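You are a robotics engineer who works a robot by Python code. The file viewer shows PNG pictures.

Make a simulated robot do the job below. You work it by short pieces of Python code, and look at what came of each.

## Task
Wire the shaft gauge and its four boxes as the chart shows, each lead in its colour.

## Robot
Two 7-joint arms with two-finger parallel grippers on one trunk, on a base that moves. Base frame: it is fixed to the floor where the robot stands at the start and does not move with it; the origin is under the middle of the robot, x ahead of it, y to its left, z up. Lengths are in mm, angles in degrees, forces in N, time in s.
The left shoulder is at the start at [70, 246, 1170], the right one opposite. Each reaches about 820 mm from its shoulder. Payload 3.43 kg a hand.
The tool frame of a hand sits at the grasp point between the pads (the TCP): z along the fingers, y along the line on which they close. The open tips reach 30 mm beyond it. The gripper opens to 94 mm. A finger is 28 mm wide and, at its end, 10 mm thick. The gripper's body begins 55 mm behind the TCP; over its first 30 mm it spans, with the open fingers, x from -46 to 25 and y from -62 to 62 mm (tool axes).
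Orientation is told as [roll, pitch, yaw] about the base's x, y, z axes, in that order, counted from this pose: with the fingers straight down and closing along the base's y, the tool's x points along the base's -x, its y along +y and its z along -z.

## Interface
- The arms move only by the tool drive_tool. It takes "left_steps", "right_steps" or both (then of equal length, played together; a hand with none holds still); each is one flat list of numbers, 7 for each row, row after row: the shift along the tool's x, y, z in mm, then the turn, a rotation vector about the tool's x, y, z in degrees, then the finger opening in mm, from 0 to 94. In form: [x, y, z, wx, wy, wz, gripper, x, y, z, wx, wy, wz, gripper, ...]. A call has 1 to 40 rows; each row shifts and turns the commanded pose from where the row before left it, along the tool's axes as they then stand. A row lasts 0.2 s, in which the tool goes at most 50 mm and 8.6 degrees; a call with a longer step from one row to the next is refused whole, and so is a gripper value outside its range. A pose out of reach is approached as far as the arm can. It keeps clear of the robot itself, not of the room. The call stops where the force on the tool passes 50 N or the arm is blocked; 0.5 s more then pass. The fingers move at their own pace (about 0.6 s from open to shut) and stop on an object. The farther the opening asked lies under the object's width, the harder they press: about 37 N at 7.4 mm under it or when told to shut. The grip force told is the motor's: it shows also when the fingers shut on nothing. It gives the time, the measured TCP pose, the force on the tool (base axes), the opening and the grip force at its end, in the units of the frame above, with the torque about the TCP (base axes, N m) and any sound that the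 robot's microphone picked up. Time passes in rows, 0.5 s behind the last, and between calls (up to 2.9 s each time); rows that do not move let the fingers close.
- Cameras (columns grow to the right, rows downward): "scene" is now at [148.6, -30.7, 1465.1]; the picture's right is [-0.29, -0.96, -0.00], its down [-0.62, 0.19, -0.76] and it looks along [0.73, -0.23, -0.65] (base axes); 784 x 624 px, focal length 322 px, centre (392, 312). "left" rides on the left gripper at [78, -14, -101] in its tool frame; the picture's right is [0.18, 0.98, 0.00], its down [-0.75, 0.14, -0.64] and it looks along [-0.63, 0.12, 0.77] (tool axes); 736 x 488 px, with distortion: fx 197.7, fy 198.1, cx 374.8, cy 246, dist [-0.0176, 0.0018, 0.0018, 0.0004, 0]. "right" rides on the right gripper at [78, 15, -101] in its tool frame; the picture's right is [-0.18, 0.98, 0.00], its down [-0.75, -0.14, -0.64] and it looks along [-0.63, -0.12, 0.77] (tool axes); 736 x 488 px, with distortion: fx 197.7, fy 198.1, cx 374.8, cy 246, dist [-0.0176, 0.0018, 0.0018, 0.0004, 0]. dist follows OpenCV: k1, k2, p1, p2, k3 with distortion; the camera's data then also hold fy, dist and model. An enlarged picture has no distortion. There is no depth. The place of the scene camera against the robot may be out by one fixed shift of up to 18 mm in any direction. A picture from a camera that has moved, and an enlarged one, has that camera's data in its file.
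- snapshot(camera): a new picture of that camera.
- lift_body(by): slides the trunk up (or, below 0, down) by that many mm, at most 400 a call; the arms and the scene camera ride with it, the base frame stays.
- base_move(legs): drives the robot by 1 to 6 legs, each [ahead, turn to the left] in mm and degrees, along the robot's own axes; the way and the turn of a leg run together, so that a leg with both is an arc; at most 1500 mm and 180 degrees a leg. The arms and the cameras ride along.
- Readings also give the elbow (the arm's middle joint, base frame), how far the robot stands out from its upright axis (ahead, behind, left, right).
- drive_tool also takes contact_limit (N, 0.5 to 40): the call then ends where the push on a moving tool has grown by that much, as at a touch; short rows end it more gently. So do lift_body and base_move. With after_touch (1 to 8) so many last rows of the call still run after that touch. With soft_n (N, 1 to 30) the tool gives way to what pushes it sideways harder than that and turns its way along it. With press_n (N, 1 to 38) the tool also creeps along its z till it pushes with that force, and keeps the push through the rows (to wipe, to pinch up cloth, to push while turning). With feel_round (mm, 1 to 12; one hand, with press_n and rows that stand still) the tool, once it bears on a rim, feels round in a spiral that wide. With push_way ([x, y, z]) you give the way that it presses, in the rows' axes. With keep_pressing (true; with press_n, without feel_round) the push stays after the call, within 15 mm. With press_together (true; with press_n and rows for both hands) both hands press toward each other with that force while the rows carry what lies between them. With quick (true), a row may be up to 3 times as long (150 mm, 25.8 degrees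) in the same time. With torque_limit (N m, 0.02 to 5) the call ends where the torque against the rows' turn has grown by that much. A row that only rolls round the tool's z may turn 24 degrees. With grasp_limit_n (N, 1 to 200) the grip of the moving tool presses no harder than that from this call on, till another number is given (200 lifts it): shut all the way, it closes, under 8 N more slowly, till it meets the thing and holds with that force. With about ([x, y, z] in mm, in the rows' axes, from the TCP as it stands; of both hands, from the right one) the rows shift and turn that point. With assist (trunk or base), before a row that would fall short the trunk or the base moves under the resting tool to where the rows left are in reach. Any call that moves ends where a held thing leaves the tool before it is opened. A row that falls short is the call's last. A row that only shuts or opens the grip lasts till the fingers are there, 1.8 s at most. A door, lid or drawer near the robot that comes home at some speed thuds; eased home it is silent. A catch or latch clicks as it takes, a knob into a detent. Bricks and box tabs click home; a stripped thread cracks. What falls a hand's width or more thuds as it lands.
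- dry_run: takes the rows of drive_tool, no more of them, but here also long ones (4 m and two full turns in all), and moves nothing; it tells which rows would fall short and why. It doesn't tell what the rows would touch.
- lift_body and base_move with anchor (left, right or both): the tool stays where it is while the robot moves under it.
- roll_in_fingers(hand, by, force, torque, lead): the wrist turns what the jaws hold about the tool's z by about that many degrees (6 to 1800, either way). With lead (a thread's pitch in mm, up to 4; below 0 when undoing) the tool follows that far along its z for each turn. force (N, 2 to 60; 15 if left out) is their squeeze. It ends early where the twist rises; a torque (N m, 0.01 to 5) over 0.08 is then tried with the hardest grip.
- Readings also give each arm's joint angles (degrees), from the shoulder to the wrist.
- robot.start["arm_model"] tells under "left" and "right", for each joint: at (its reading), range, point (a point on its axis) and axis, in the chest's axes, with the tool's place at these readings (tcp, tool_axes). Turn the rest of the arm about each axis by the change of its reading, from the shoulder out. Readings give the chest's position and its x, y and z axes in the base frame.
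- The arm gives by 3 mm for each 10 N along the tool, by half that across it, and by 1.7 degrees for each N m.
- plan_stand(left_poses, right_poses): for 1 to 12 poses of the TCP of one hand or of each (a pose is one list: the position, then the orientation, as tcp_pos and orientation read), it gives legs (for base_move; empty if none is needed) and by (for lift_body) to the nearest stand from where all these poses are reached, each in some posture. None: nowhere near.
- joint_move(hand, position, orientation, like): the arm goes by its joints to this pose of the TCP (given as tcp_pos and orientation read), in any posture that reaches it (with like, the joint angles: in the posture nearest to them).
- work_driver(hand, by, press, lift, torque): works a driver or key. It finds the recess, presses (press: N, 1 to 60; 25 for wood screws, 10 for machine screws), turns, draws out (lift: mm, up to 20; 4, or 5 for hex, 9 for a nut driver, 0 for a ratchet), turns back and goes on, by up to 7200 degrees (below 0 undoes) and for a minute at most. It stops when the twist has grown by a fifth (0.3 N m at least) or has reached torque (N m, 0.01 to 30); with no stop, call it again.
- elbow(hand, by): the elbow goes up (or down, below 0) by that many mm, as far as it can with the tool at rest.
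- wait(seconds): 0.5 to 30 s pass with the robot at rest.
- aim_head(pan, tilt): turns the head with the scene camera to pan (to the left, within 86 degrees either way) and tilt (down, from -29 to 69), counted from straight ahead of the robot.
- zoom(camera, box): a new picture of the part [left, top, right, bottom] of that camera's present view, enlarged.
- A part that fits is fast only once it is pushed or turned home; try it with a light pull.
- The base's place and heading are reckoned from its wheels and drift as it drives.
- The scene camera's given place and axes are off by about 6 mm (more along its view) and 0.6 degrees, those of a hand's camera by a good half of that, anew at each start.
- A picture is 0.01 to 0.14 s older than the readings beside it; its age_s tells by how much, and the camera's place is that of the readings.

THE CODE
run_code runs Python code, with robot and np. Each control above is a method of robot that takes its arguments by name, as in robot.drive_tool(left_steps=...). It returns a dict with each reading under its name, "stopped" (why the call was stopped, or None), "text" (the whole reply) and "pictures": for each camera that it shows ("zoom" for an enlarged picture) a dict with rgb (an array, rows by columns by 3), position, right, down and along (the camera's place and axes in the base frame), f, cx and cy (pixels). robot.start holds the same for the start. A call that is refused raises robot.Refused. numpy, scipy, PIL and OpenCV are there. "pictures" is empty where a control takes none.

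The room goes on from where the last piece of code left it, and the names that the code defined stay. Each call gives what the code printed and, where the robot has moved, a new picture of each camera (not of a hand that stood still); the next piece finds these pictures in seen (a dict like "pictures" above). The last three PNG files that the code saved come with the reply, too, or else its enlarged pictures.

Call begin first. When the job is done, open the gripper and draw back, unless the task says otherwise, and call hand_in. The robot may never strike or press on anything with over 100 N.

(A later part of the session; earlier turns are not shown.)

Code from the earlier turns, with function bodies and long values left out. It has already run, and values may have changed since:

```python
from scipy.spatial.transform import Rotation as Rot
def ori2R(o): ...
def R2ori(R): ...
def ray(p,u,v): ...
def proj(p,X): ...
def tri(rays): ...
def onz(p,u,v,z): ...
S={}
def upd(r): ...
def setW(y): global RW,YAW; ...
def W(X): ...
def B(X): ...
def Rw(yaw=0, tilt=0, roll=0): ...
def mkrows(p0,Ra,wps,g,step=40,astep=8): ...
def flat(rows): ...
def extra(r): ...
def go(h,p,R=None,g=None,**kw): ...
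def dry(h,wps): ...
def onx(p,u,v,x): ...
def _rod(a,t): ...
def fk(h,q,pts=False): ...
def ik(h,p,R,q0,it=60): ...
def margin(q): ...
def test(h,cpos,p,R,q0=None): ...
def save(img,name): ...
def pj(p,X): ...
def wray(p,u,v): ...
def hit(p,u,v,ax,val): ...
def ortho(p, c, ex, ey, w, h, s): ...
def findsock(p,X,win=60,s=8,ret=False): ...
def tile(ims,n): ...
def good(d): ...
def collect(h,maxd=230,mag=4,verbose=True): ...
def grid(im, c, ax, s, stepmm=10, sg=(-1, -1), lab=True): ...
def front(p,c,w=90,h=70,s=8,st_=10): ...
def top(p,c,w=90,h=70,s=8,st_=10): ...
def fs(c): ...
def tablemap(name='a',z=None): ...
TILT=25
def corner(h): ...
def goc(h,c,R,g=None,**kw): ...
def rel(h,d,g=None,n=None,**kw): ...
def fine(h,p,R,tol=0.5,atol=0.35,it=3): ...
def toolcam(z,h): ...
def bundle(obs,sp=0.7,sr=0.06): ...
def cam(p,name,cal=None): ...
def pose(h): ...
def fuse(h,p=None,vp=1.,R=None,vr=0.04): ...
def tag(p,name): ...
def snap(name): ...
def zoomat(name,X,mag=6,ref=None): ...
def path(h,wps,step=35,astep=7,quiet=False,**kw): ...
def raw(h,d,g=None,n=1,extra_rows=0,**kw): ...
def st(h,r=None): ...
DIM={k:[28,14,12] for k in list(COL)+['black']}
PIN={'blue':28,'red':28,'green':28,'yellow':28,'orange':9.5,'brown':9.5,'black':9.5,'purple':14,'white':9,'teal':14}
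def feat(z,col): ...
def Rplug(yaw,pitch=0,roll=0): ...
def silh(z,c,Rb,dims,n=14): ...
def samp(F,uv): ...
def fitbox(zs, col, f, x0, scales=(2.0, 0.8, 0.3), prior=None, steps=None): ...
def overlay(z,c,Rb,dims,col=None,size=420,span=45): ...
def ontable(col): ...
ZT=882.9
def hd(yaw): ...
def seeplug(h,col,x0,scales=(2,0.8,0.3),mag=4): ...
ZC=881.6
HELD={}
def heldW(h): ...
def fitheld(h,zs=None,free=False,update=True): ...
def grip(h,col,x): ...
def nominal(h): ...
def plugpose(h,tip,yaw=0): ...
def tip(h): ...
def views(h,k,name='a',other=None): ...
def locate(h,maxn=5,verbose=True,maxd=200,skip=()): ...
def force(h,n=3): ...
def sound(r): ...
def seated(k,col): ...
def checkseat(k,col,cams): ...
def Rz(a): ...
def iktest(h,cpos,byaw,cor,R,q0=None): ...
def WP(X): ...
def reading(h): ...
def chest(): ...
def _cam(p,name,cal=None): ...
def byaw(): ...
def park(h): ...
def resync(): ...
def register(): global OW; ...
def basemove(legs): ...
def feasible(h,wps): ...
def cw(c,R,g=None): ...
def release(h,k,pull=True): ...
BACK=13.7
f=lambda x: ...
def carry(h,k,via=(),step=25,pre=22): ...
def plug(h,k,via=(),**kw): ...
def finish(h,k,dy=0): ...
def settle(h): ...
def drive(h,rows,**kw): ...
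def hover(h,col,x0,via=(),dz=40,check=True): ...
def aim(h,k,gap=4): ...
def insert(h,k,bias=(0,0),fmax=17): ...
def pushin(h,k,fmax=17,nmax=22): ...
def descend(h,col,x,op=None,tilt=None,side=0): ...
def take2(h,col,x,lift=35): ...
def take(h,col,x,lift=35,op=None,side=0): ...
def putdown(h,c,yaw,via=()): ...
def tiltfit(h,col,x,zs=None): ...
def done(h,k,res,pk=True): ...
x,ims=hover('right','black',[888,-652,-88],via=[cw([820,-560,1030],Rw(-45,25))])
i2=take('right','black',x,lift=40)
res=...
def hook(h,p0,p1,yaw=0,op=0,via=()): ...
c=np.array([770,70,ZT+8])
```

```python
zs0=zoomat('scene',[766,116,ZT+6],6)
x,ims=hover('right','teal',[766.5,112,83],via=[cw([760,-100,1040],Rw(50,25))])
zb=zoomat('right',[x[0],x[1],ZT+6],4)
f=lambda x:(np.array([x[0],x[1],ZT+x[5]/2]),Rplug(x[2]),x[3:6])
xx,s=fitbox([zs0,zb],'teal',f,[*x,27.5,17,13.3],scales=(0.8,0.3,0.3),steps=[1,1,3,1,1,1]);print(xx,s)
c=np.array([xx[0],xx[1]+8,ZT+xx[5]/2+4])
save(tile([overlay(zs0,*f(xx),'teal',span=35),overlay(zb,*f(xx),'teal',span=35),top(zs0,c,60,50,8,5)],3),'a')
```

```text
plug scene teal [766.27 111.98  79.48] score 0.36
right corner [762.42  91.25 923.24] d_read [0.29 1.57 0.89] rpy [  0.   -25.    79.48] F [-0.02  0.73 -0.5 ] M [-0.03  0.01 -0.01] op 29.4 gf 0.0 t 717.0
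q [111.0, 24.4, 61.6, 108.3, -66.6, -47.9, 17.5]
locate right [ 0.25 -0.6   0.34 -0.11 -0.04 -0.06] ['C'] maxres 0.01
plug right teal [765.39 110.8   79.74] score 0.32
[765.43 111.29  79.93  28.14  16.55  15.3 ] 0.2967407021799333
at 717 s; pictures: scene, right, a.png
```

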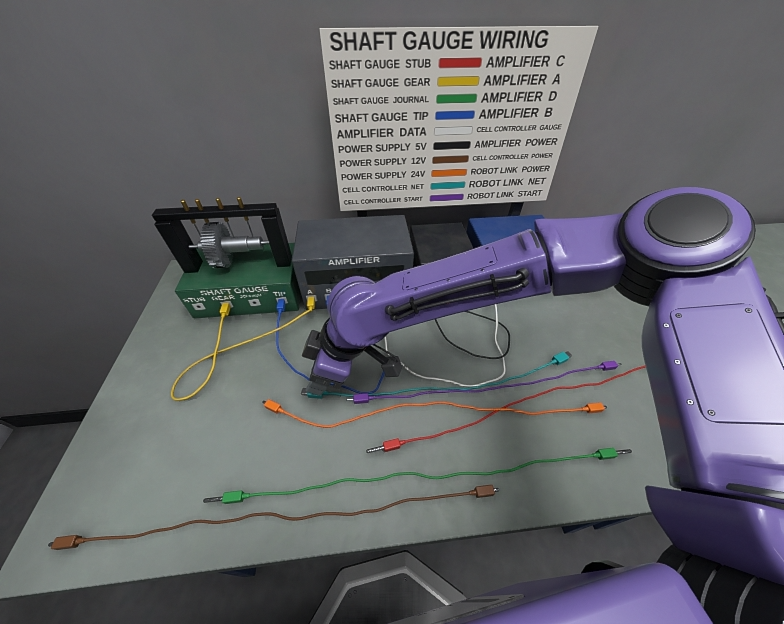

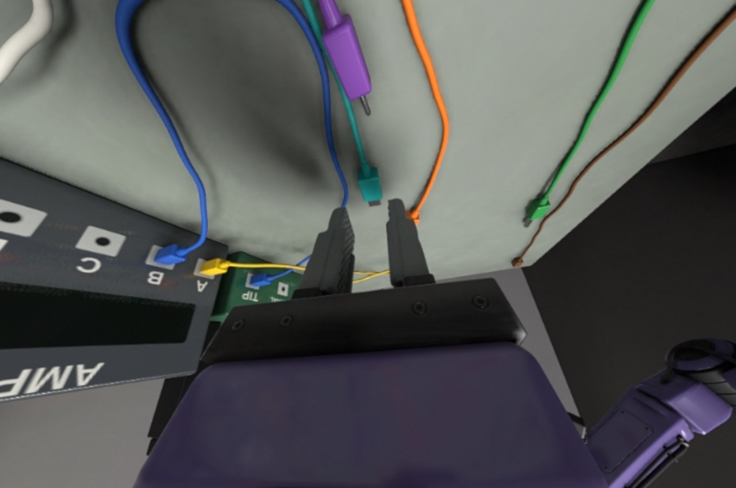

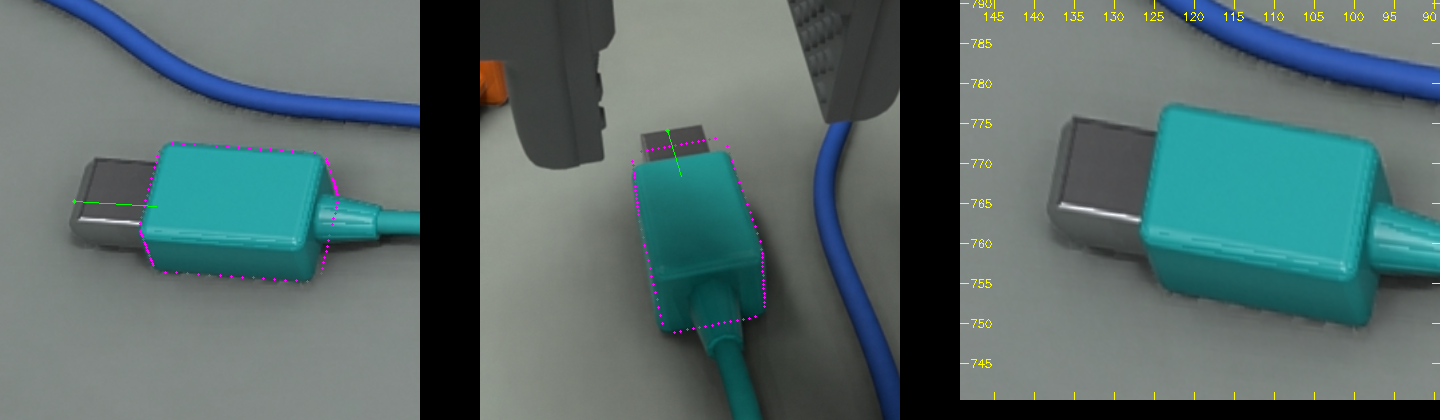

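```python
DIM['teal']=[27.5,16.7,13.5];PIN['teal']=13
x,z=seeplug('right','teal',x,scales=(0.8,0.3))
i2=take('right','teal',x,lift=45,op=24,side=1.8)
save(tile([overlay(z,*ontable('teal')(x),'teal',span=35)]+i2,4),'b')
```

```text
plug right teal [765.41 110.69  79.97] score 0.30
no sockets
right corner [761.2   97.57 882.45] d_read [-0.68  1.72 -0.62] rpy [ -0.17 -24.91  80.02] F [-0.4  -1.07  0.6 ] M [-0.02  0.04  0.02] op 24.1 gf 0.1 t 722.6
plug right teal [765.71 112.26  80.14] score 0.27
shift since hover [0.3  1.56 0.17]
right corner [761.2   97.57 882.45] d_read [-0.52  1.87 -0.42] rpy [ -0.17 -24.91  80.02] F [0.01 0.63 0.3 ] M [ 0.03 -0.01 -0.04] op 16.8 gf 37.2 t 723.6
right corner [761.11  97.71 927.56] d_read [-0.57  0.85  0.67] rpy [ -0.17 -24.91  80.02] F [ 0.41 -0.29  0.  ] M [-0.02  0.04 -0.01] op 16.8 gf 36.9 t 725.2
held fit [ 0.66 -0.2   0.02  0.69 -0.08  0.98] score 0.22 centre in tool [-4.91 -0.13 28.64]
at 725 s; pictures: scene, right, b.png
```

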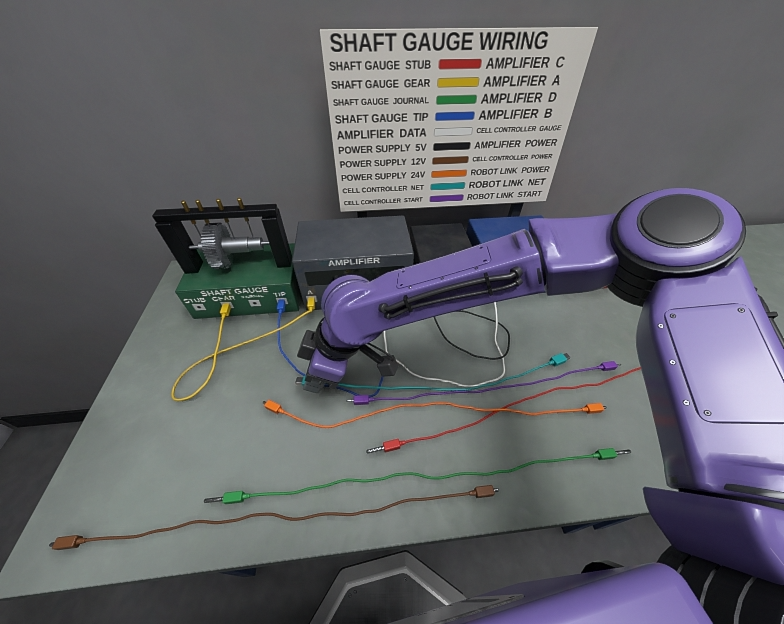

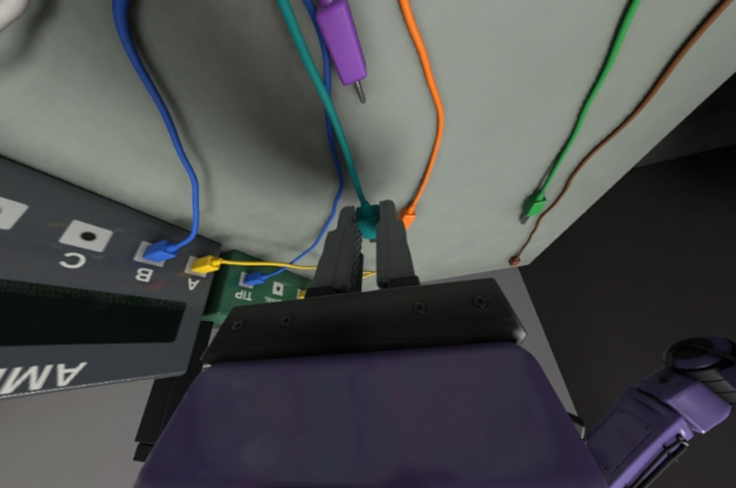

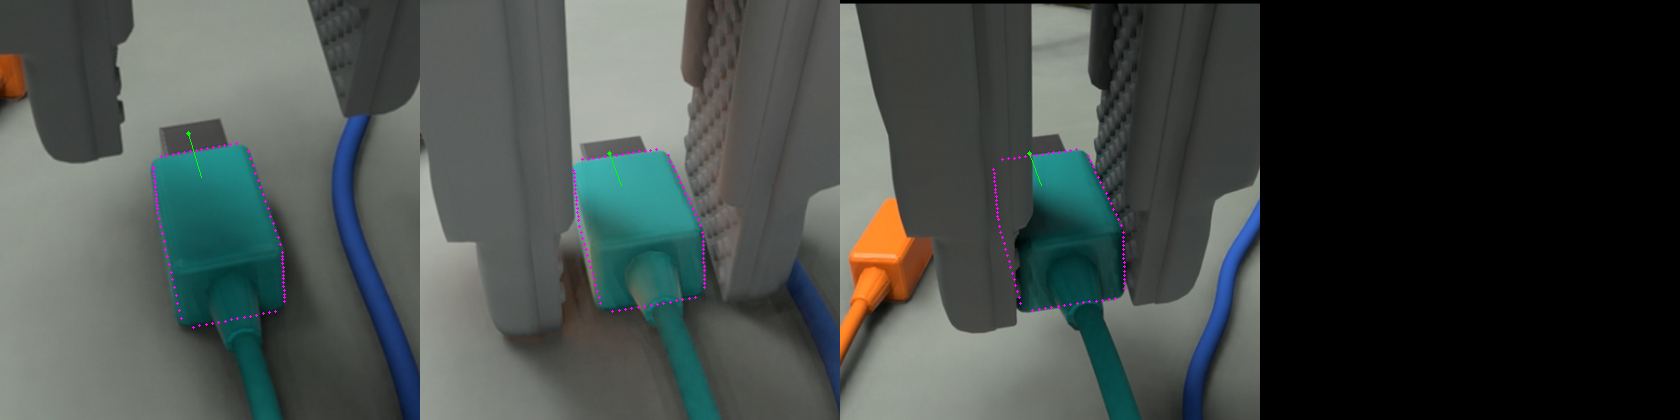

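```python
res=plug('right','CNET',[cw([780,40,1010],Rw(65,25)),cw([840,-150,1060],Rw(10,25)),cw([885,-310,1010],Rw(-30,25)),cw([895,-375,950],Rw(-15,25))])
done('right','CNET',res);tablemap();None
```

```text
right corner [ 920.91 -381.01  918.21] d_read [-0.2  -0.01 -1.48] rpy [ -0.15 -24.9   -0.01] F [-0.44  0.39 -0.2 ] M [ 0.02  0.02 -0.02] op 16.7 gf 36.9 t 732.1
tip-sock [-10.07   1.69   1.38]
tip-sock [-6.3  -0.27  1.01]
tip-sock [-4.84 -0.19  0.73]
tip-sock [-4.06 -0.15 -0.34]
held fit [-0.01 -0.13  0.02  0.14 -0.01  0.44] score 0.17 centre in tool [-4.66 -0.13 28.58]
   [ 0.6 -0.  -0. ] [-0.4 -0.6  0.9] [-0.01 -0.   -0.05]
   [ 2.1 -0.  -0. ] [-1.3  0.   0.6] [-0.03  0.01 -0.02]
   [ 3.6 -0.  -0. ] [-2.8 -0.3 -0.2] [ 0.02  0.06 -0.01]
   [ 5.1 -0.  -0. ] [-3.1 -0.7  0.8] [-0.02  0.02 -0.05]
   [ 6.6 -0.  -0. ] [-2.5 -0.1  0.1] [0.01 0.07 0.02]
   [ 8.1 -0.  -0. ] [-3.3  1.6  0. ] [0.01 0.12 0.08]
   [ 9.6  0.3 -0. ] [-4.3  0.4  0.2] [0.   0.09 0.03]
   [11.1  0.3 -0. ] [-7.1  0.3  0.4] [0.02 0.18 0.01]
   [12.6  0.3 -0. ] [-9.7  1.1 -0.3] [0.05 0.25 0.08]
   >> heard: snap
   [14.1  0.3 -0. ] [-8.   0.5 -0.3] [-0.02  0.18  0.03]
   [15.6  0.3 -0. ] [-8.1  0.7  1.4] [-0.02  0.17  0.01]
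   [17.1  0.3  0.3] [-9.5  0.   0.4] [ 0.02  0.24 -0.01]
   [18.6  0.3  0.3] [-13.2   1.4   0.4] [ 0.02  0.35 -0.01]
   [20.1  0.7  0.3] [-15.    0.2   0.9] [ 0.01  0.43 -0.03]
   [21.6  0.7  0.3] [-19.7   0.4  -0.1] [ 0.01  0.53 -0.02]
snap True unloaded depth 14.1 of 13.0
home
pull [ 2.29 -0.79  0.72] 11.87176657578732
right corner [ 913.12 -380.09  957.68] d_read [ 2.81 -0.07 -0.04] rpy [  0.03 -25.03  -0.31] F [ 0.07  0.13 -0.2 ] M [ 0.03 -0.01 -0.02] op 23.0 gf 0.1 t 761.5
locate right [-0.3   0.3   0.97  0.05 -0.05 -0.12] ['CSTART', '24V', 'RNET', '12V'] maxres 0.05
seat CNET teal [-0.69 -0.48  0.13  1.69] score 0.21
seat CNET teal [-0.14  0.01  0.07  1.3 ] score 0.27
at 764 s; pictures: scene, right, b.png, a.png
```

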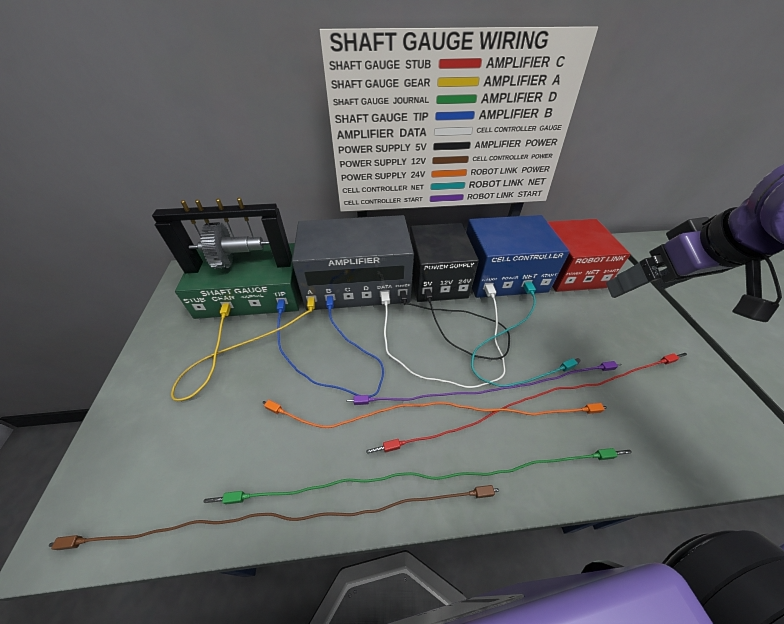

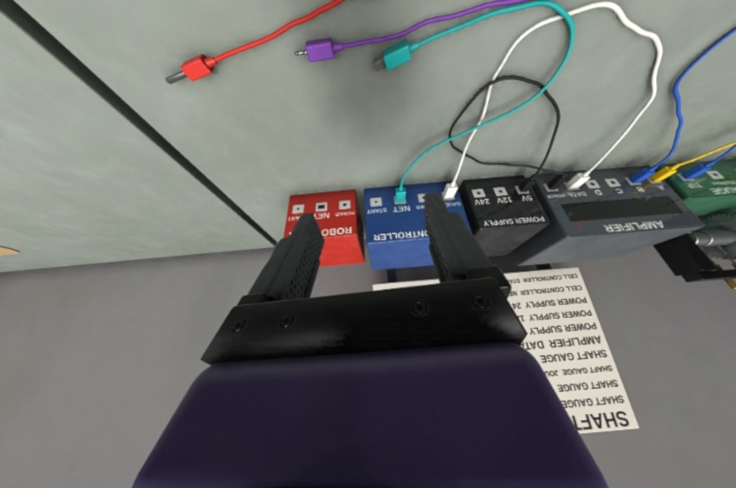

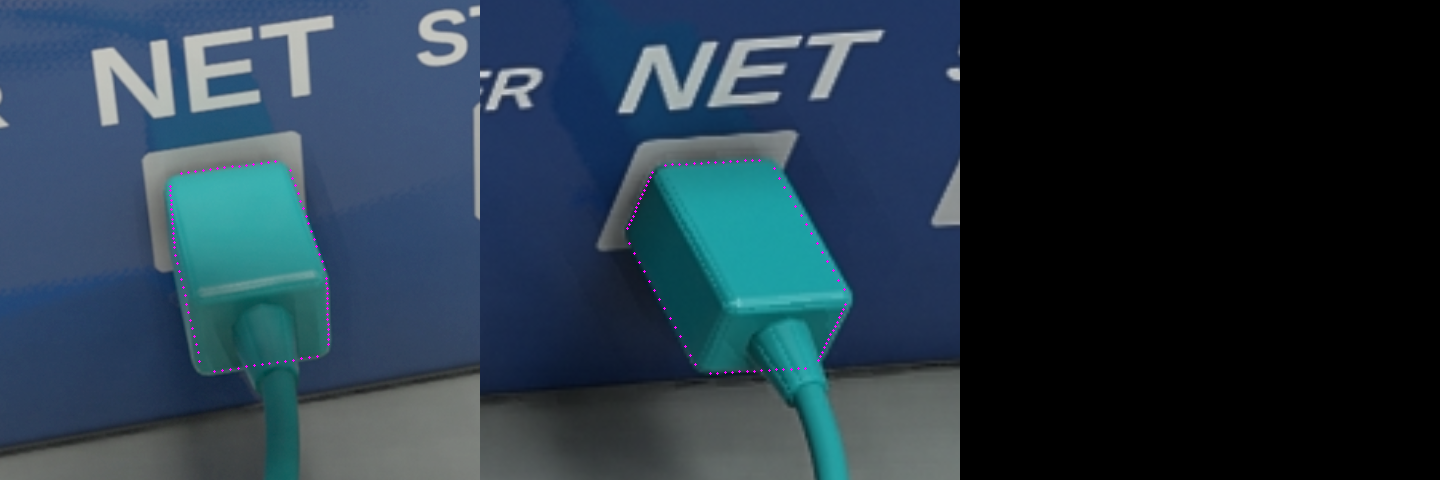

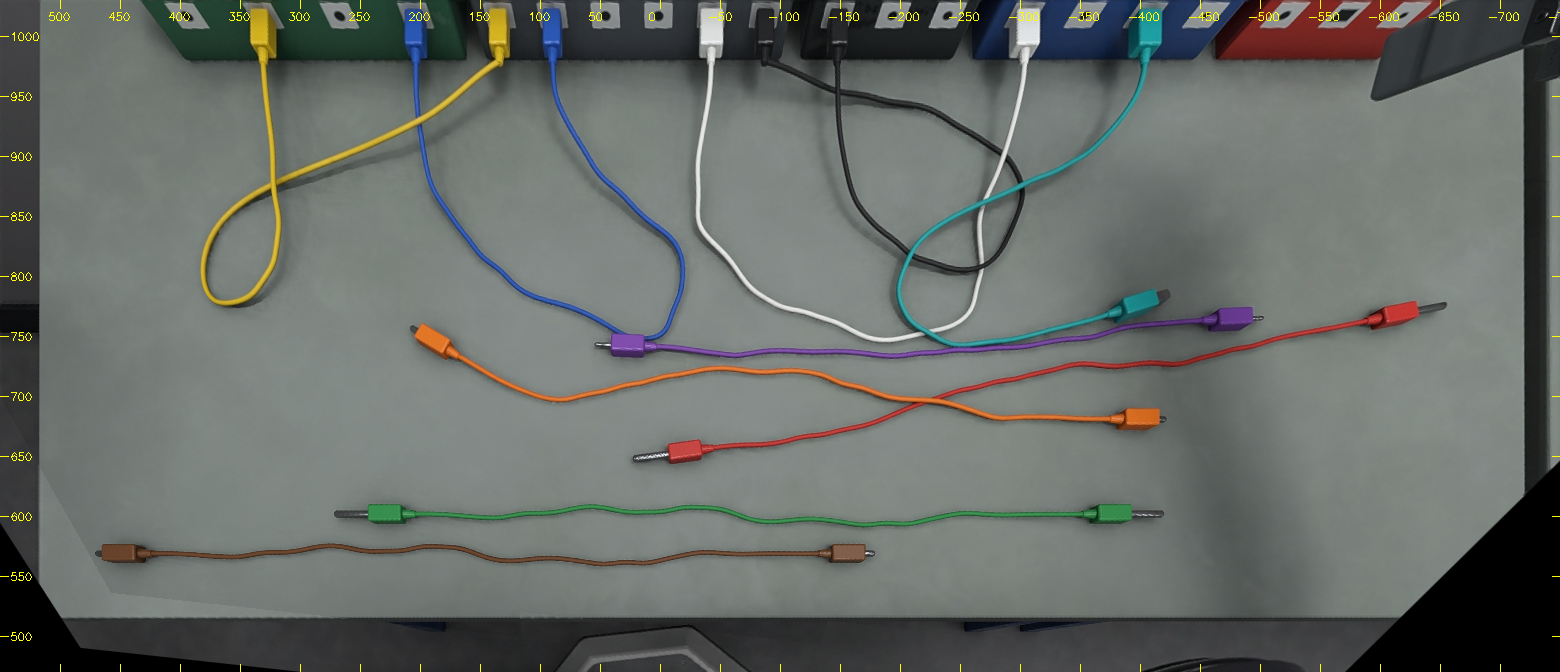

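```python
def slide(h,col,x,shift,dyaw=0,fwd=5):
    R=Rw(x[2],TILT);w=DIM[col][1];c=np.array([x[0],x[1],0])-(BACK-fwd)*hd(x[2])
    goc(h,c+[0,0,ZC+22],R,w+9,quiet=True);settle(h);snap(h)
    r=goc(h,c+[0,0,ZC+5.6],R,contact_limit=3,step=3,quiet=True)
    if r['stopped']: st(h);raw(h,[0,0,30],n=3);return None
    raw(h,[0,0,0],w-4,extra_rows=2);st(h)
    xn=np.array([x[0]+shift[0],x[1]+shift[1],x[2]+dyaw]);R=Rw(xn[2],TILT);c=np.array([xn[0],xn[1],0])-(BACK-fwd)*hd(xn[2])
    goc(h,c+[0,0,ZC+6.2],R,contact_limit=4,step=5,astep=4,quiet=True)
    raw(h,[0,0,0],w+12,extra_rows=2)
    goc(h,c-13*hd(xn[2])+[0,0,ZT+38],R,step=12,quiet=True);settle(h);locate(h,maxd=330)
    x2,z=seeplug(h,col,xn,scales=(1.5,0.6,0.3))
    return x2,[overlay(z,*ontable(col)(x2),col)]
x,ims=hover('right','teal',[778,-398,-72],via=[cw([780,-420,1030],Rw(-45,25))])
x,i1=slide('right','teal',x,[28,-12],dyaw=8)
i2=take('right','teal',x,lift=45)
save(tile(ims[:1]+i1+i2,4),'b')
```

```text
plug scene teal [ 776.45 -397.81  -66.04] score 0.20
right corner [ 767.41 -377.98  922.83] d_read [-0.63 -0.01 -0.2 ] rpy [  0.   -25.   -66.04] F [-0.26  1.49  0.1 ] M [ 0.03 -0.03  0.  ] op 28.3 gf 0.1 t 768.8
q [124.7, 89.7, 47.4, 126.3, -81.0, -112.5, 147.3]
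locate right [-1.3   1.18  0.28  0.03  0.02 -0.07] ['CPOW', 'CSTART', 'RPOW'] maxres 0.10
plug right teal [ 776.43 -398.84  -72.63] score 0.18
right corner [ 774.03 -390.73  887.17] d_read [ 2.48 -1.93 -0.44] rpy [  0.   -25.   -72.63] F [ 0.68 -1.15 -0.5 ] M [ 0.01 -0.01  0.  ] op 13.7 gf 3.9 t 773.1
locate right [-0.33  0.24 -0.4  -0.03  0.04 -0.05] ['CPOW', 'CSTART', 'RPOW', 'RNET'] maxres 0.06
plug right teal [ 803.57 -411.13  -67.08] score 0.15
locate right [-0.16  1.26  0.14 -0.   -0.01  0.07] ['CPOW', 'CSTART'] maxres 0.05
right corner [ 798.13 -396.87  882.78] d_read [ 0.22 -1.32 -0.75] rpy [ -0.07 -24.9  -66.95] F [-0.95  0.02  0.  ] M [0.01 0.   0.01] op 26.9 gf 0.1 t 782.7
plug right teal [ 804.42 -411.65  -64.12] score 0.15
shift since hover [ 0.85 -0.52  2.96]
right corner [ 798.13 -396.87  882.78] d_read [ 0.31 -1.29 -0.85] rpy [ -0.07 -24.9  -66.95] F [-0.52 -1.    0.  ] M [ 0.01 -0.04  0.  ] op 12.6 gf 36.7 t 783.7
right corner [ 798.31 -397.14  927.73] d_read [ 1.45 -2.19 -0.4 ] rpy [ -0.07 -24.9  -66.95] F [ 0.34 -0.42 -0.6 ] M [-0.03  0.01  0.02] op 12.6 gf 37.0 t 785.2
held fit [ 1.14  0.31 -0.    0.36  0.54 -1.7 ] score 0.11 centre in tool [-6.05  0.46 29.52]
at 785 s; pictures: scene, right, b.png
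```

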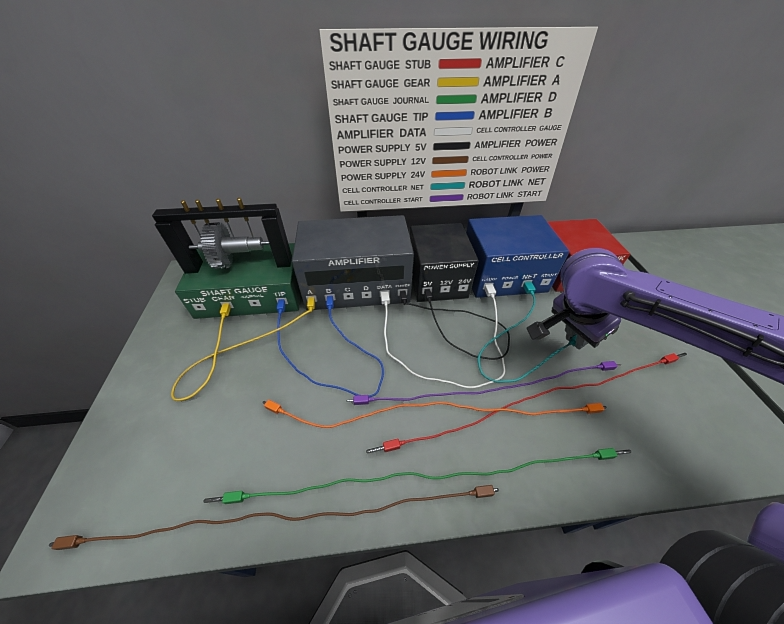

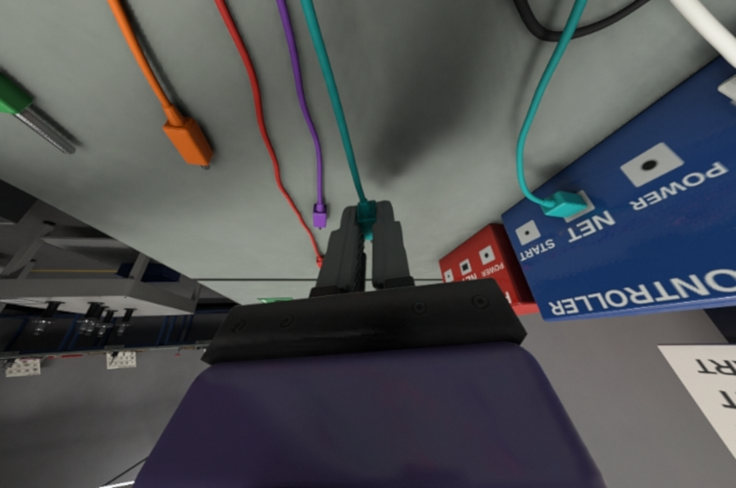

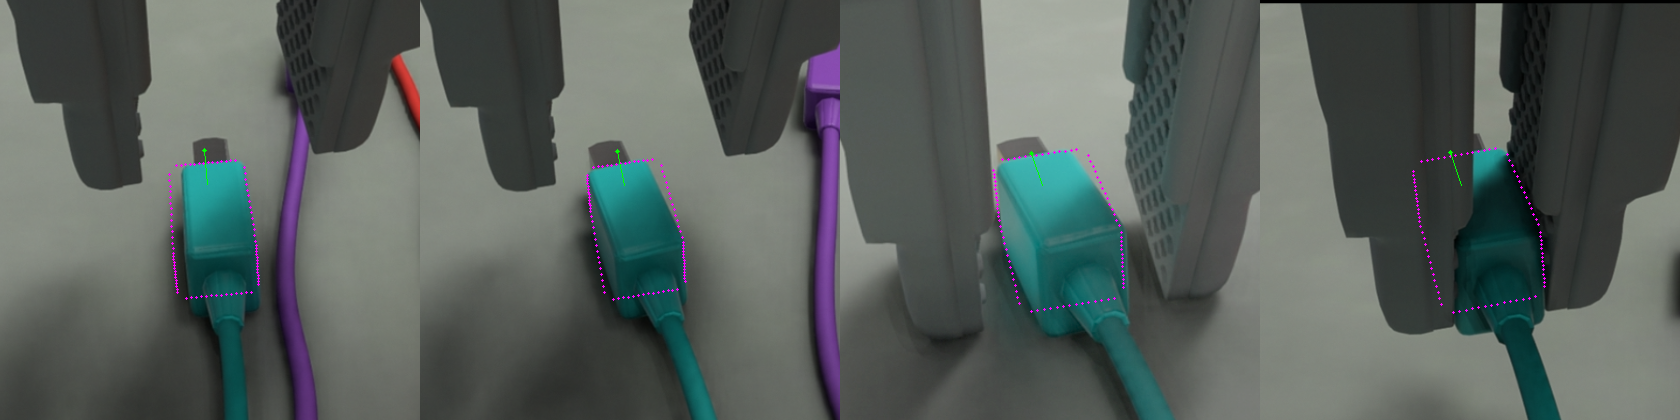

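```python
DIM['teal']=[27.5,13.3,16.7]
HELD['right']['c']=HELD['right']['c']+pose('right')[1].T@(np.array([0,0,1.6])-4.5*hd(-67))
ims=fitheld('right',free=True);print(HELD['right']['c'])
def lowpts(h,p,R,op):
    sg=1 if h=='right' else -1
    P_={'finger':[(x,s*(op/2+t),z) for x in(-15.3,12.2) for s in(-1,1) for t,z in((5,28.7),(10,24),(15,2))],
        'rail':[(x,s*48,z) for x in(-46,25) for s in(-1,1) for z in(-55,-85,-130)],
        'cam':[(78+a,sg*16+b,-100+c) for a in(-22,22) for b in(-22,22) for c in(-25,15)]}
    return {k:round(float(min((p+R@np.array(v))[2] for v in vs)-ZT),1) for k,vs in P_.items()}
for roll in(45,50,55,60):
    R=Rw(-30,25,roll);cW=np.array([860,-490,ZT+20]);p=cW-R@HELD['right']['c']
    q,e=ik('right',Rz(-byaw())@(p-chest()[0]),Rz(-byaw())@R,S['right_joint angles'])
    print(roll,lowpts('right',p,R,13),lowpts('right',p,R,24),round(e),q.round(),'elbow z',fk('right',q,True)[2][3][2]+1167)
save(tile(ims,1),'b')
```

```text
held fit [-0.91  0.15  0.17  0.12  1.95  0.59] score 0.18 centre in tool [-1.11  0.14 25.34]
[-1.11  0.14 25.34]
45 {'finger': 5.1, 'rail': 29.6, 'cam': 56.2} {'finger': 1.2, 'rail': 29.6, 'cam': 56.2} 0 [107. 106.  56.  94. -43. -41.  21.] elbow z 1135.2618544200247
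50 {'finger': 4.4, 'rail': 22.8, 'cam': 52.1} {'finger': 0.2, 'rail': 22.8, 'cam': 52.1} 0 [109. 106.  54.  92. -32. -40.  12.] elbow z 1132.4607312489622
55 {'finger': 3.8, 'rail': 16.0, 'cam': 47.8} {'finger': -0.7, 'rail': 16.0, 'cam': 47.8} 0 [110. 106.  50.  89. -21. -41.   4.] elbow z 1129.5846840634763
60 {'finger': 3.4, 'rail': 9.2, 'cam': 43.3} {'finger': -1.4, 'rail': 9.2, 'cam': 43.3} 0 [112. 106.  47.  87.  -9. -43.  -4.] elbow z 1127.1219950583713
at 785 s; pictures: b.png
```

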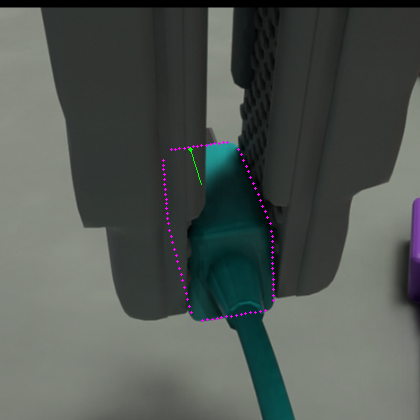

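```python
h='right'
putdown(h,[845,-480],-40)
goc(h,[835,-472,ZT+38],Rw(-40,25),28,quiet=True);settle(h);locate(h,maxd=330)
x,z=seeplug(h,'teal',[854,-488,-40],scales=(2,0.8,0.3));ims=[overlay(z,*ontable('teal')(x),'teal')]
R=Rw(x[2],0);tp=np.array([-1.5,0,29.3]);c=np.array([x[0],x[1],ZT+10.8])
go(h,c+[0,0,20]-R@tp,R,22,quiet=True);settle(h);snap(h)
x,z=seeplug(h,'teal',x,scales=(0.8,0.3));ims+=[overlay(z,*ontable('teal')(x),'teal')]
R=Rw(x[2],0);c=np.array([x[0],x[1],ZT+10.8])
go(h,c-R@tp,R,22,step=3,contact_limit=3);settle(h);locate(h,maxd=330)
piv=np.array([x[0],x[1],ZT])-6.65*hd(x[2]+90);p0,R0_=pose(h)
wps=[]
for a in np.arange(6,49,6):
    Q=Rot.from_rotvec(hd(x[2])*np.radians(a)).as_matrix();wps.append((piv+[0,0,min(a/8,1.5)]+Q@(p0-piv),Q@R0_))
print(feasible(h,wps),lowpts(h,*wps[-1],13))
z=zoomat(h,c,4);ims+=[overlay(z,*ontable('teal')(x),'teal')]
save(tile(ims,3),'b')
```

```text
right corner [ 845.43 -480.37  902.25] d_read [ 0.57 -0.51  0.88] rpy [  0.03 -25.   -40.07] F [ 0.05 -0.51 -0.1 ] M [-0.01 -0.01  0.  ] op 12.6 gf 36.6 t 789.6
right corner [ 845.53 -479.95  882.02] d_read [ 1.17  0.12 -1.29] rpy [  0. -25. -40.] F [0.23 0.6  1.6 ] M [ 0.01 -0.02  0.  ] op 12.6 gf 37.4 t 791.4
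locate right [-0.87  0.38  0.44  0.05 -0.01 -0.01] ['CSTART', 'CPOW', 'RPOW'] maxres 0.07
plug right teal [ 852.63 -487.28  -40.53] score 0.27
plug right teal [ 853.33 -487.11  -40.65] score 0.25
right corner [ 843.13 -478.22  894.35] d_read [ 1.   -0.16  0.25] rpy [ -0.    -0.   -40.65] F [-0.37  0.51 -0.7 ] M [ 0.02 -0.03  0.  ] op 21.9 gf 0.1 t 798.5
no sockets
every row is in reach {'finger': 5.2, 'rail': 34.5, 'cam': 85.8}
at 799 s; pictures: scene, right, b.png
```

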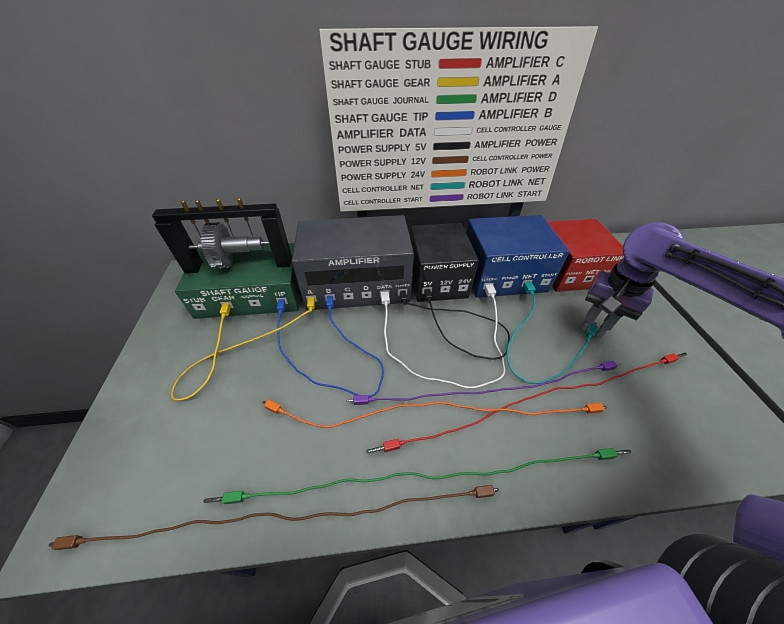

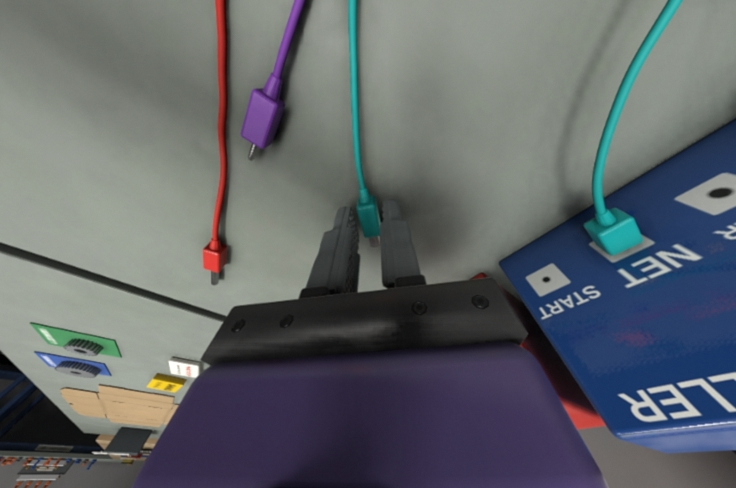

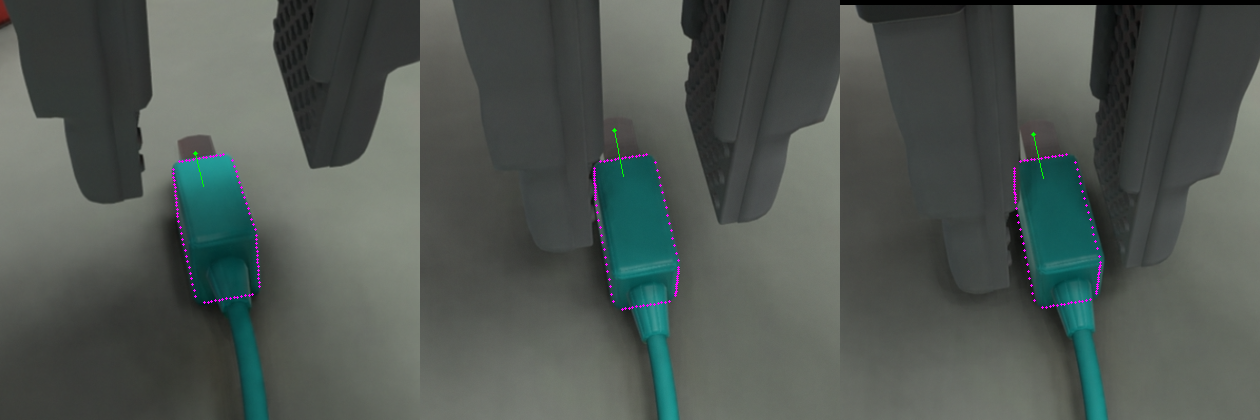

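```python
raw(h,[0,0,0],8.5,extra_rows=2);st(h)
p0,R0_=pose(h);wps=[]
for a in np.arange(4,57,4):
    Q=Rot.from_rotvec(hd(x[2])*np.radians(a)).as_matrix();wps.append((piv+[0,0,min(a/8,1.0)]+Q@(p0-piv),Q@R0_))
print(feasible(h,wps),lowpts(h,*wps[-1],13))
r=path(h,wps,contact_limit=5)
z1=zoomat('scene',piv,6)
raw(h,[0,0,0],15,extra_rows=2)
R=pose(h)[1];raw(h,-22*R[:,2],n=8);raw(h,[0,0,30],n=3);st(h)
DIM['teal']=[27.5,16.7,13.5]
goc(h,[815,-475,ZT+45],Rw(x[2],25),28,quiet=True);settle(h);locate(h,maxd=330)
xg=np.r_[(np.array([x[0],x[1],0])-15*hd(x[2]+90))[:2],x[2]]
x,z=seeplug(h,'teal',xg,scales=(3,1.5,0.6,0.3))
save(tile([z1['rgb'][100:520,180:600],overlay(z,*ontable('teal')(x),'teal')],2),'b')
```

```text
right corner [ 843.02 -478.19  894.69] d_read [ 1.1  -0.04 -0.39] rpy [  0.12   0.03 -40.61] F [-0.09  0.29  0.7 ] M [-0.    0.01 -0.01] op 13.1 gf 20.2 t 799.8
every row is in reach {'finger': 2.1, 'rail': 20.0, 'cam': 71.5}
right corner [ 835.57 -487.32  896.03] d_read [ 0.54  0.35 -0.06] rpy [ 56.22   0.11 -40.73] F [ 1.58 -0.03 -0.1 ] M [ 0.02 -0.03  0.01] op 13.1 gf 20.8 t 803.3
right corner [ 823.51 -501.26  938.46] d_read [ 1.37 -0.98 -0.8 ] rpy [ 56.22   0.11 -40.73] F [-0.28  0.54  0.9 ] M [ 0.02  0.01 -0.01] op 15.0 gf 0.2 t 807.5
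locate right [-2.18  0.89  0.48 -0.01  0.03 -0.05] ['CSTART', 'CPOW', 'RPOW', 'RNET'] maxres 0.10
plug right teal [ 852.8  -491.19  -46.54] score 0.15
at 810 s; pictures: scene, right, b.png
```

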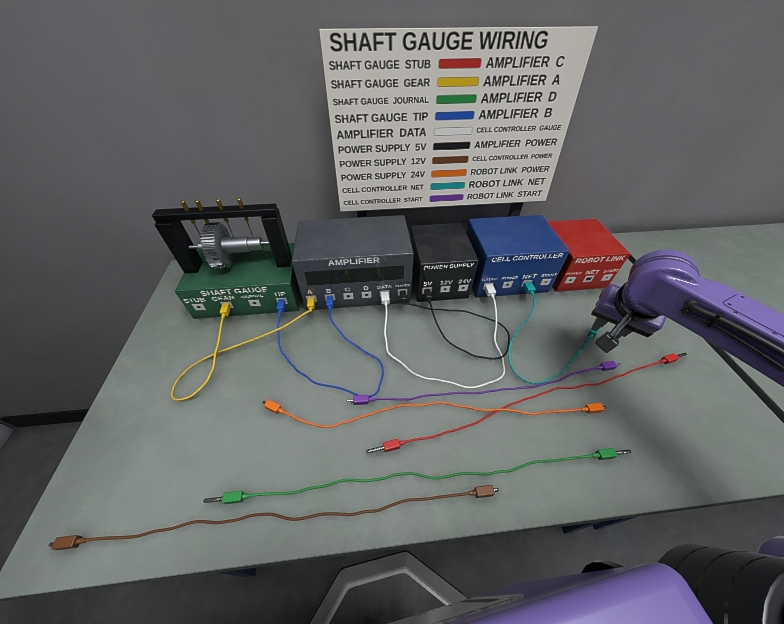

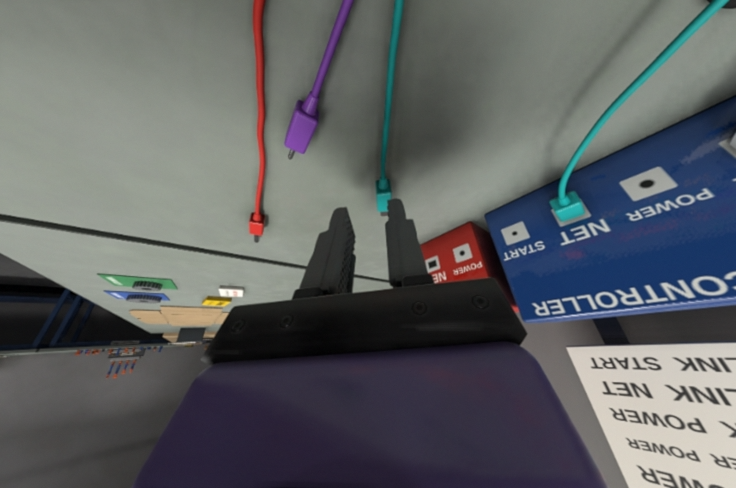

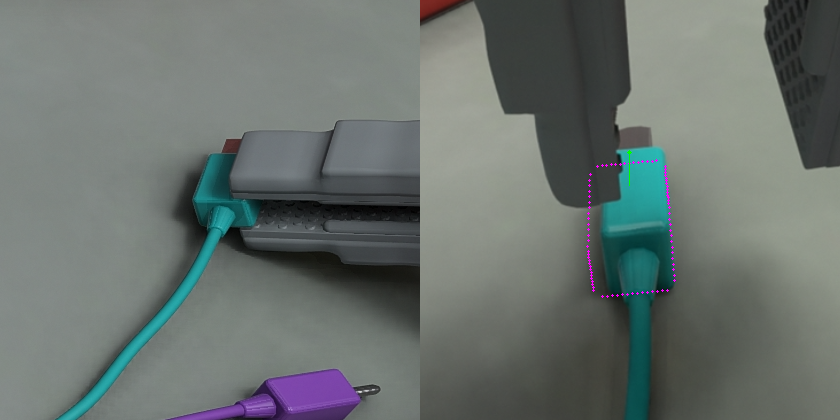

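```python
DIM['teal']=[27.5,13.3,16.7]
goc(h,[838,-474,ZT+40],Rw(-40,25),28,quiet=True);settle(h);locate(h,maxd=330)
x,z=seeplug(h,'teal',[853,-488,-40],scales=(2,0.8,0.3));save(overlay(z,*ontable('teal')(x),'teal'),'b')
for c,yw in [([840,-500],0),([840,-520],10),([830,-540],0),([840,-520],-10),([820,-560],-15),([850,-560],15)]:
    q0=np.array(S['right_joint angles']);out=[]
    for roll in(0,-20,-40,-56):
        R=Rw(yw,0,roll);p=np.array([*c,ZT+12])-R@tp
        q0,e=ik('right',Rz(-byaw())@(p-chest()[0]),Rz(-byaw())@R,q0)
    o=fk('right',q0,True)[2];print(c,yw,round(e),q0.round(),'elbow',(Rz(byaw())@o[3]+chest()[0]).round(),'wrist',(Rz(byaw())@o[5]+chest()[0]).round())
```

```text
locate right [-1.71  1.06  1.34 -0.03 -0.05  0.04] ['CSTART', 'CPOW', 'RPOW'] maxres 0.09
plug right teal [ 851.89 -492.29  -46.79] score 0.31
[840, -500] 0 0 [124.  43.  11.  96. -79. -94.  83.] elbow [ 627. -394. 1267.] wrist [ 839. -318. 1017.]
[840, -520] 10 0 [ 118.   67.   30.  102. -101. -106.   75.] elbow [ 562. -471. 1206.] wrist [ 807. -341. 1017.]
[830, -540] 0 0 [ 122.   59.   20.   96.  -89. -103.   80.] elbow [ 586. -449. 1231.] wrist [ 829. -358. 1017.]
[840, -520] -10 0 [121.  35.   6.  86. -66. -89.  80.] elbow [ 647. -364. 1267.] wrist [ 870. -341. 1017.]
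[820, -560] -15 0 [121.  42.   7.  84. -68. -92.  79.] elbow [ 631. -394. 1257.] wrist [ 866. -384. 1017.]
[850, -560] 15 0 [ 110.   77.   42.  100. -114. -100.   61.] elbow [ 527. -492. 1178.] wrist [ 802. -385. 1018.]
at 811 s; pictures: scene, right, b.png
```

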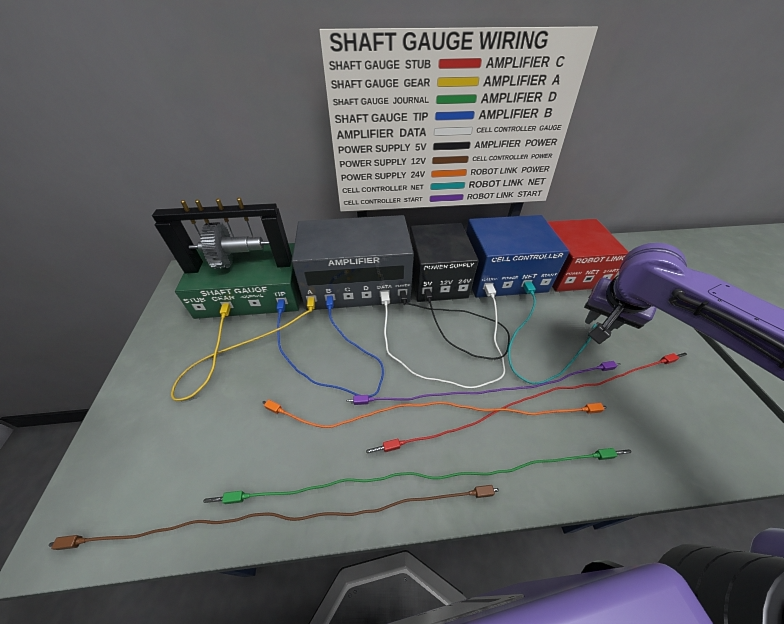

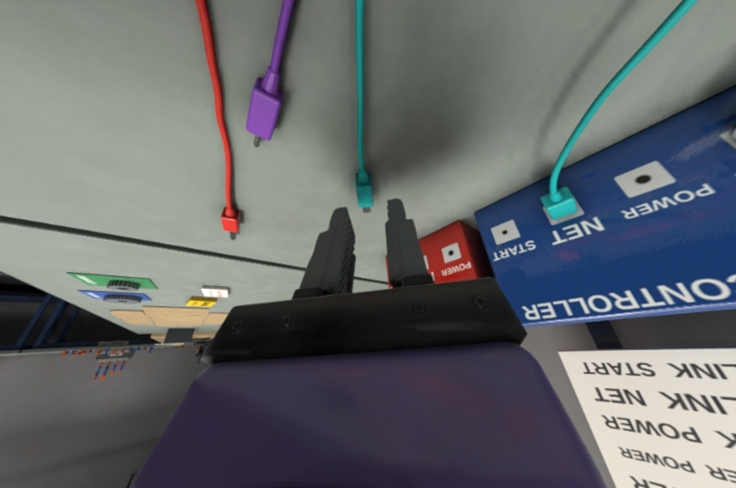

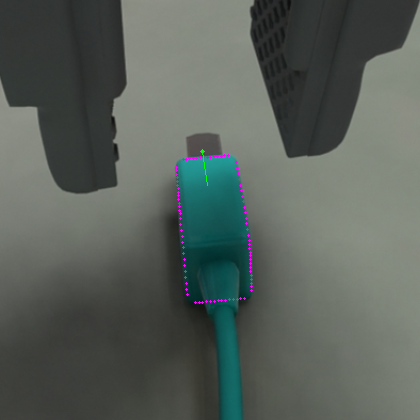

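```python
def topple(h,x,to,yaw2,ang):
    R=Rw(x[2],0);c=np.array([x[0],x[1],ZT+11.3])
    go(h,c+[0,0,20]-R@tp,R,22,quiet=True);settle(h);snap(h)
    x,z=seeplug(h,'teal',x,scales=(0.8,0.3));R=Rw(x[2],0);c=np.array([x[0],x[1],ZT+11.3])
    go(h,c-R@tp,R,22,step=3,contact_limit=3,quiet=True);settle(h);snap(h)
    raw(h,[0,0,0],8.5,extra_rows=2);st(h)
    R=Rw(yaw2,0);c=np.array([to[0],to[1],ZT+12.3]);go(h,c-R@tp,R,step=5,astep=4,contact_limit=4,quiet=True)
    sg=np.sign(ang);piv=np.array([to[0],to[1],ZT+1])-sg*6.65*hd(yaw2+90);p0,R0_=pose(h);wps=[]
    for a in np.linspace(0,ang,15)[1:]:
        Q=Rot.from_rotvec(hd(yaw2)*np.radians(a)).as_matrix();wps.append((piv+Q@(p0-piv),Q@R0_))
    t=feasible(h,wps);print(t,lowpts(h,*wps[-1],13))
    if not t.startswith('every'): return
    path(h,wps,contact_limit=5)
    raw(h,[0,0,0],15,extra_rows=2)
    R=pose(h)[1];raw(h,-22*R[:,2],n=8);raw(h,[0,0,30],n=3)
    c=np.array([to[0],to[1],0])-sg*10*hd(yaw2+90)
    goc(h,c-35*hd(yaw2)+[0,0,ZT+55],Rw(yaw2,25),40,quiet=True);settle(h);locate(h,maxd=330)
    return np.array([c[0],c[1],yaw2])
xg=topple(h,x,[848,-497],-18,-58)
c=np.array([xg[0],xg[1],ZT+13]);z=zoomat(h,c,4)
save(tile([z['rgb'][::-1,::-1],top(z,c,80,80,6,10)],2),'b')
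```

```text
plug right teal [ 851.9  -492.7   -46.61] score 0.25
right corner [ 842.99 -483.13  894.77] d_read [ 1.05 -0.48  0.03] rpy [  0.05   0.   -46.69] F [1.01 0.11 0.8 ] M [ 0.02  0.01 -0.01] op 12.8 gf 22.4 t 816.1
every row is in reach {'finger': 1.5, 'rail': 16.7, 'cam': 41.1}
right corner [ 841.24 -481.7   895.65] d_read [ 0.9  -0.52 -0.09] rpy [-57.79  -0.21 -18.03] F [0.04 0.22 0.4 ] M [-0.    0.01  0.  ] op 12.8 gf 21.8 t 821.7
locate right [-1.82  0.42  0.6   0.02  0.01 -0.07] ['CSTART', 'CPOW', 'RNET', 'RSTART', '24V'] maxres 0.08
at 828 s; pictures: scene, right, b.png
```

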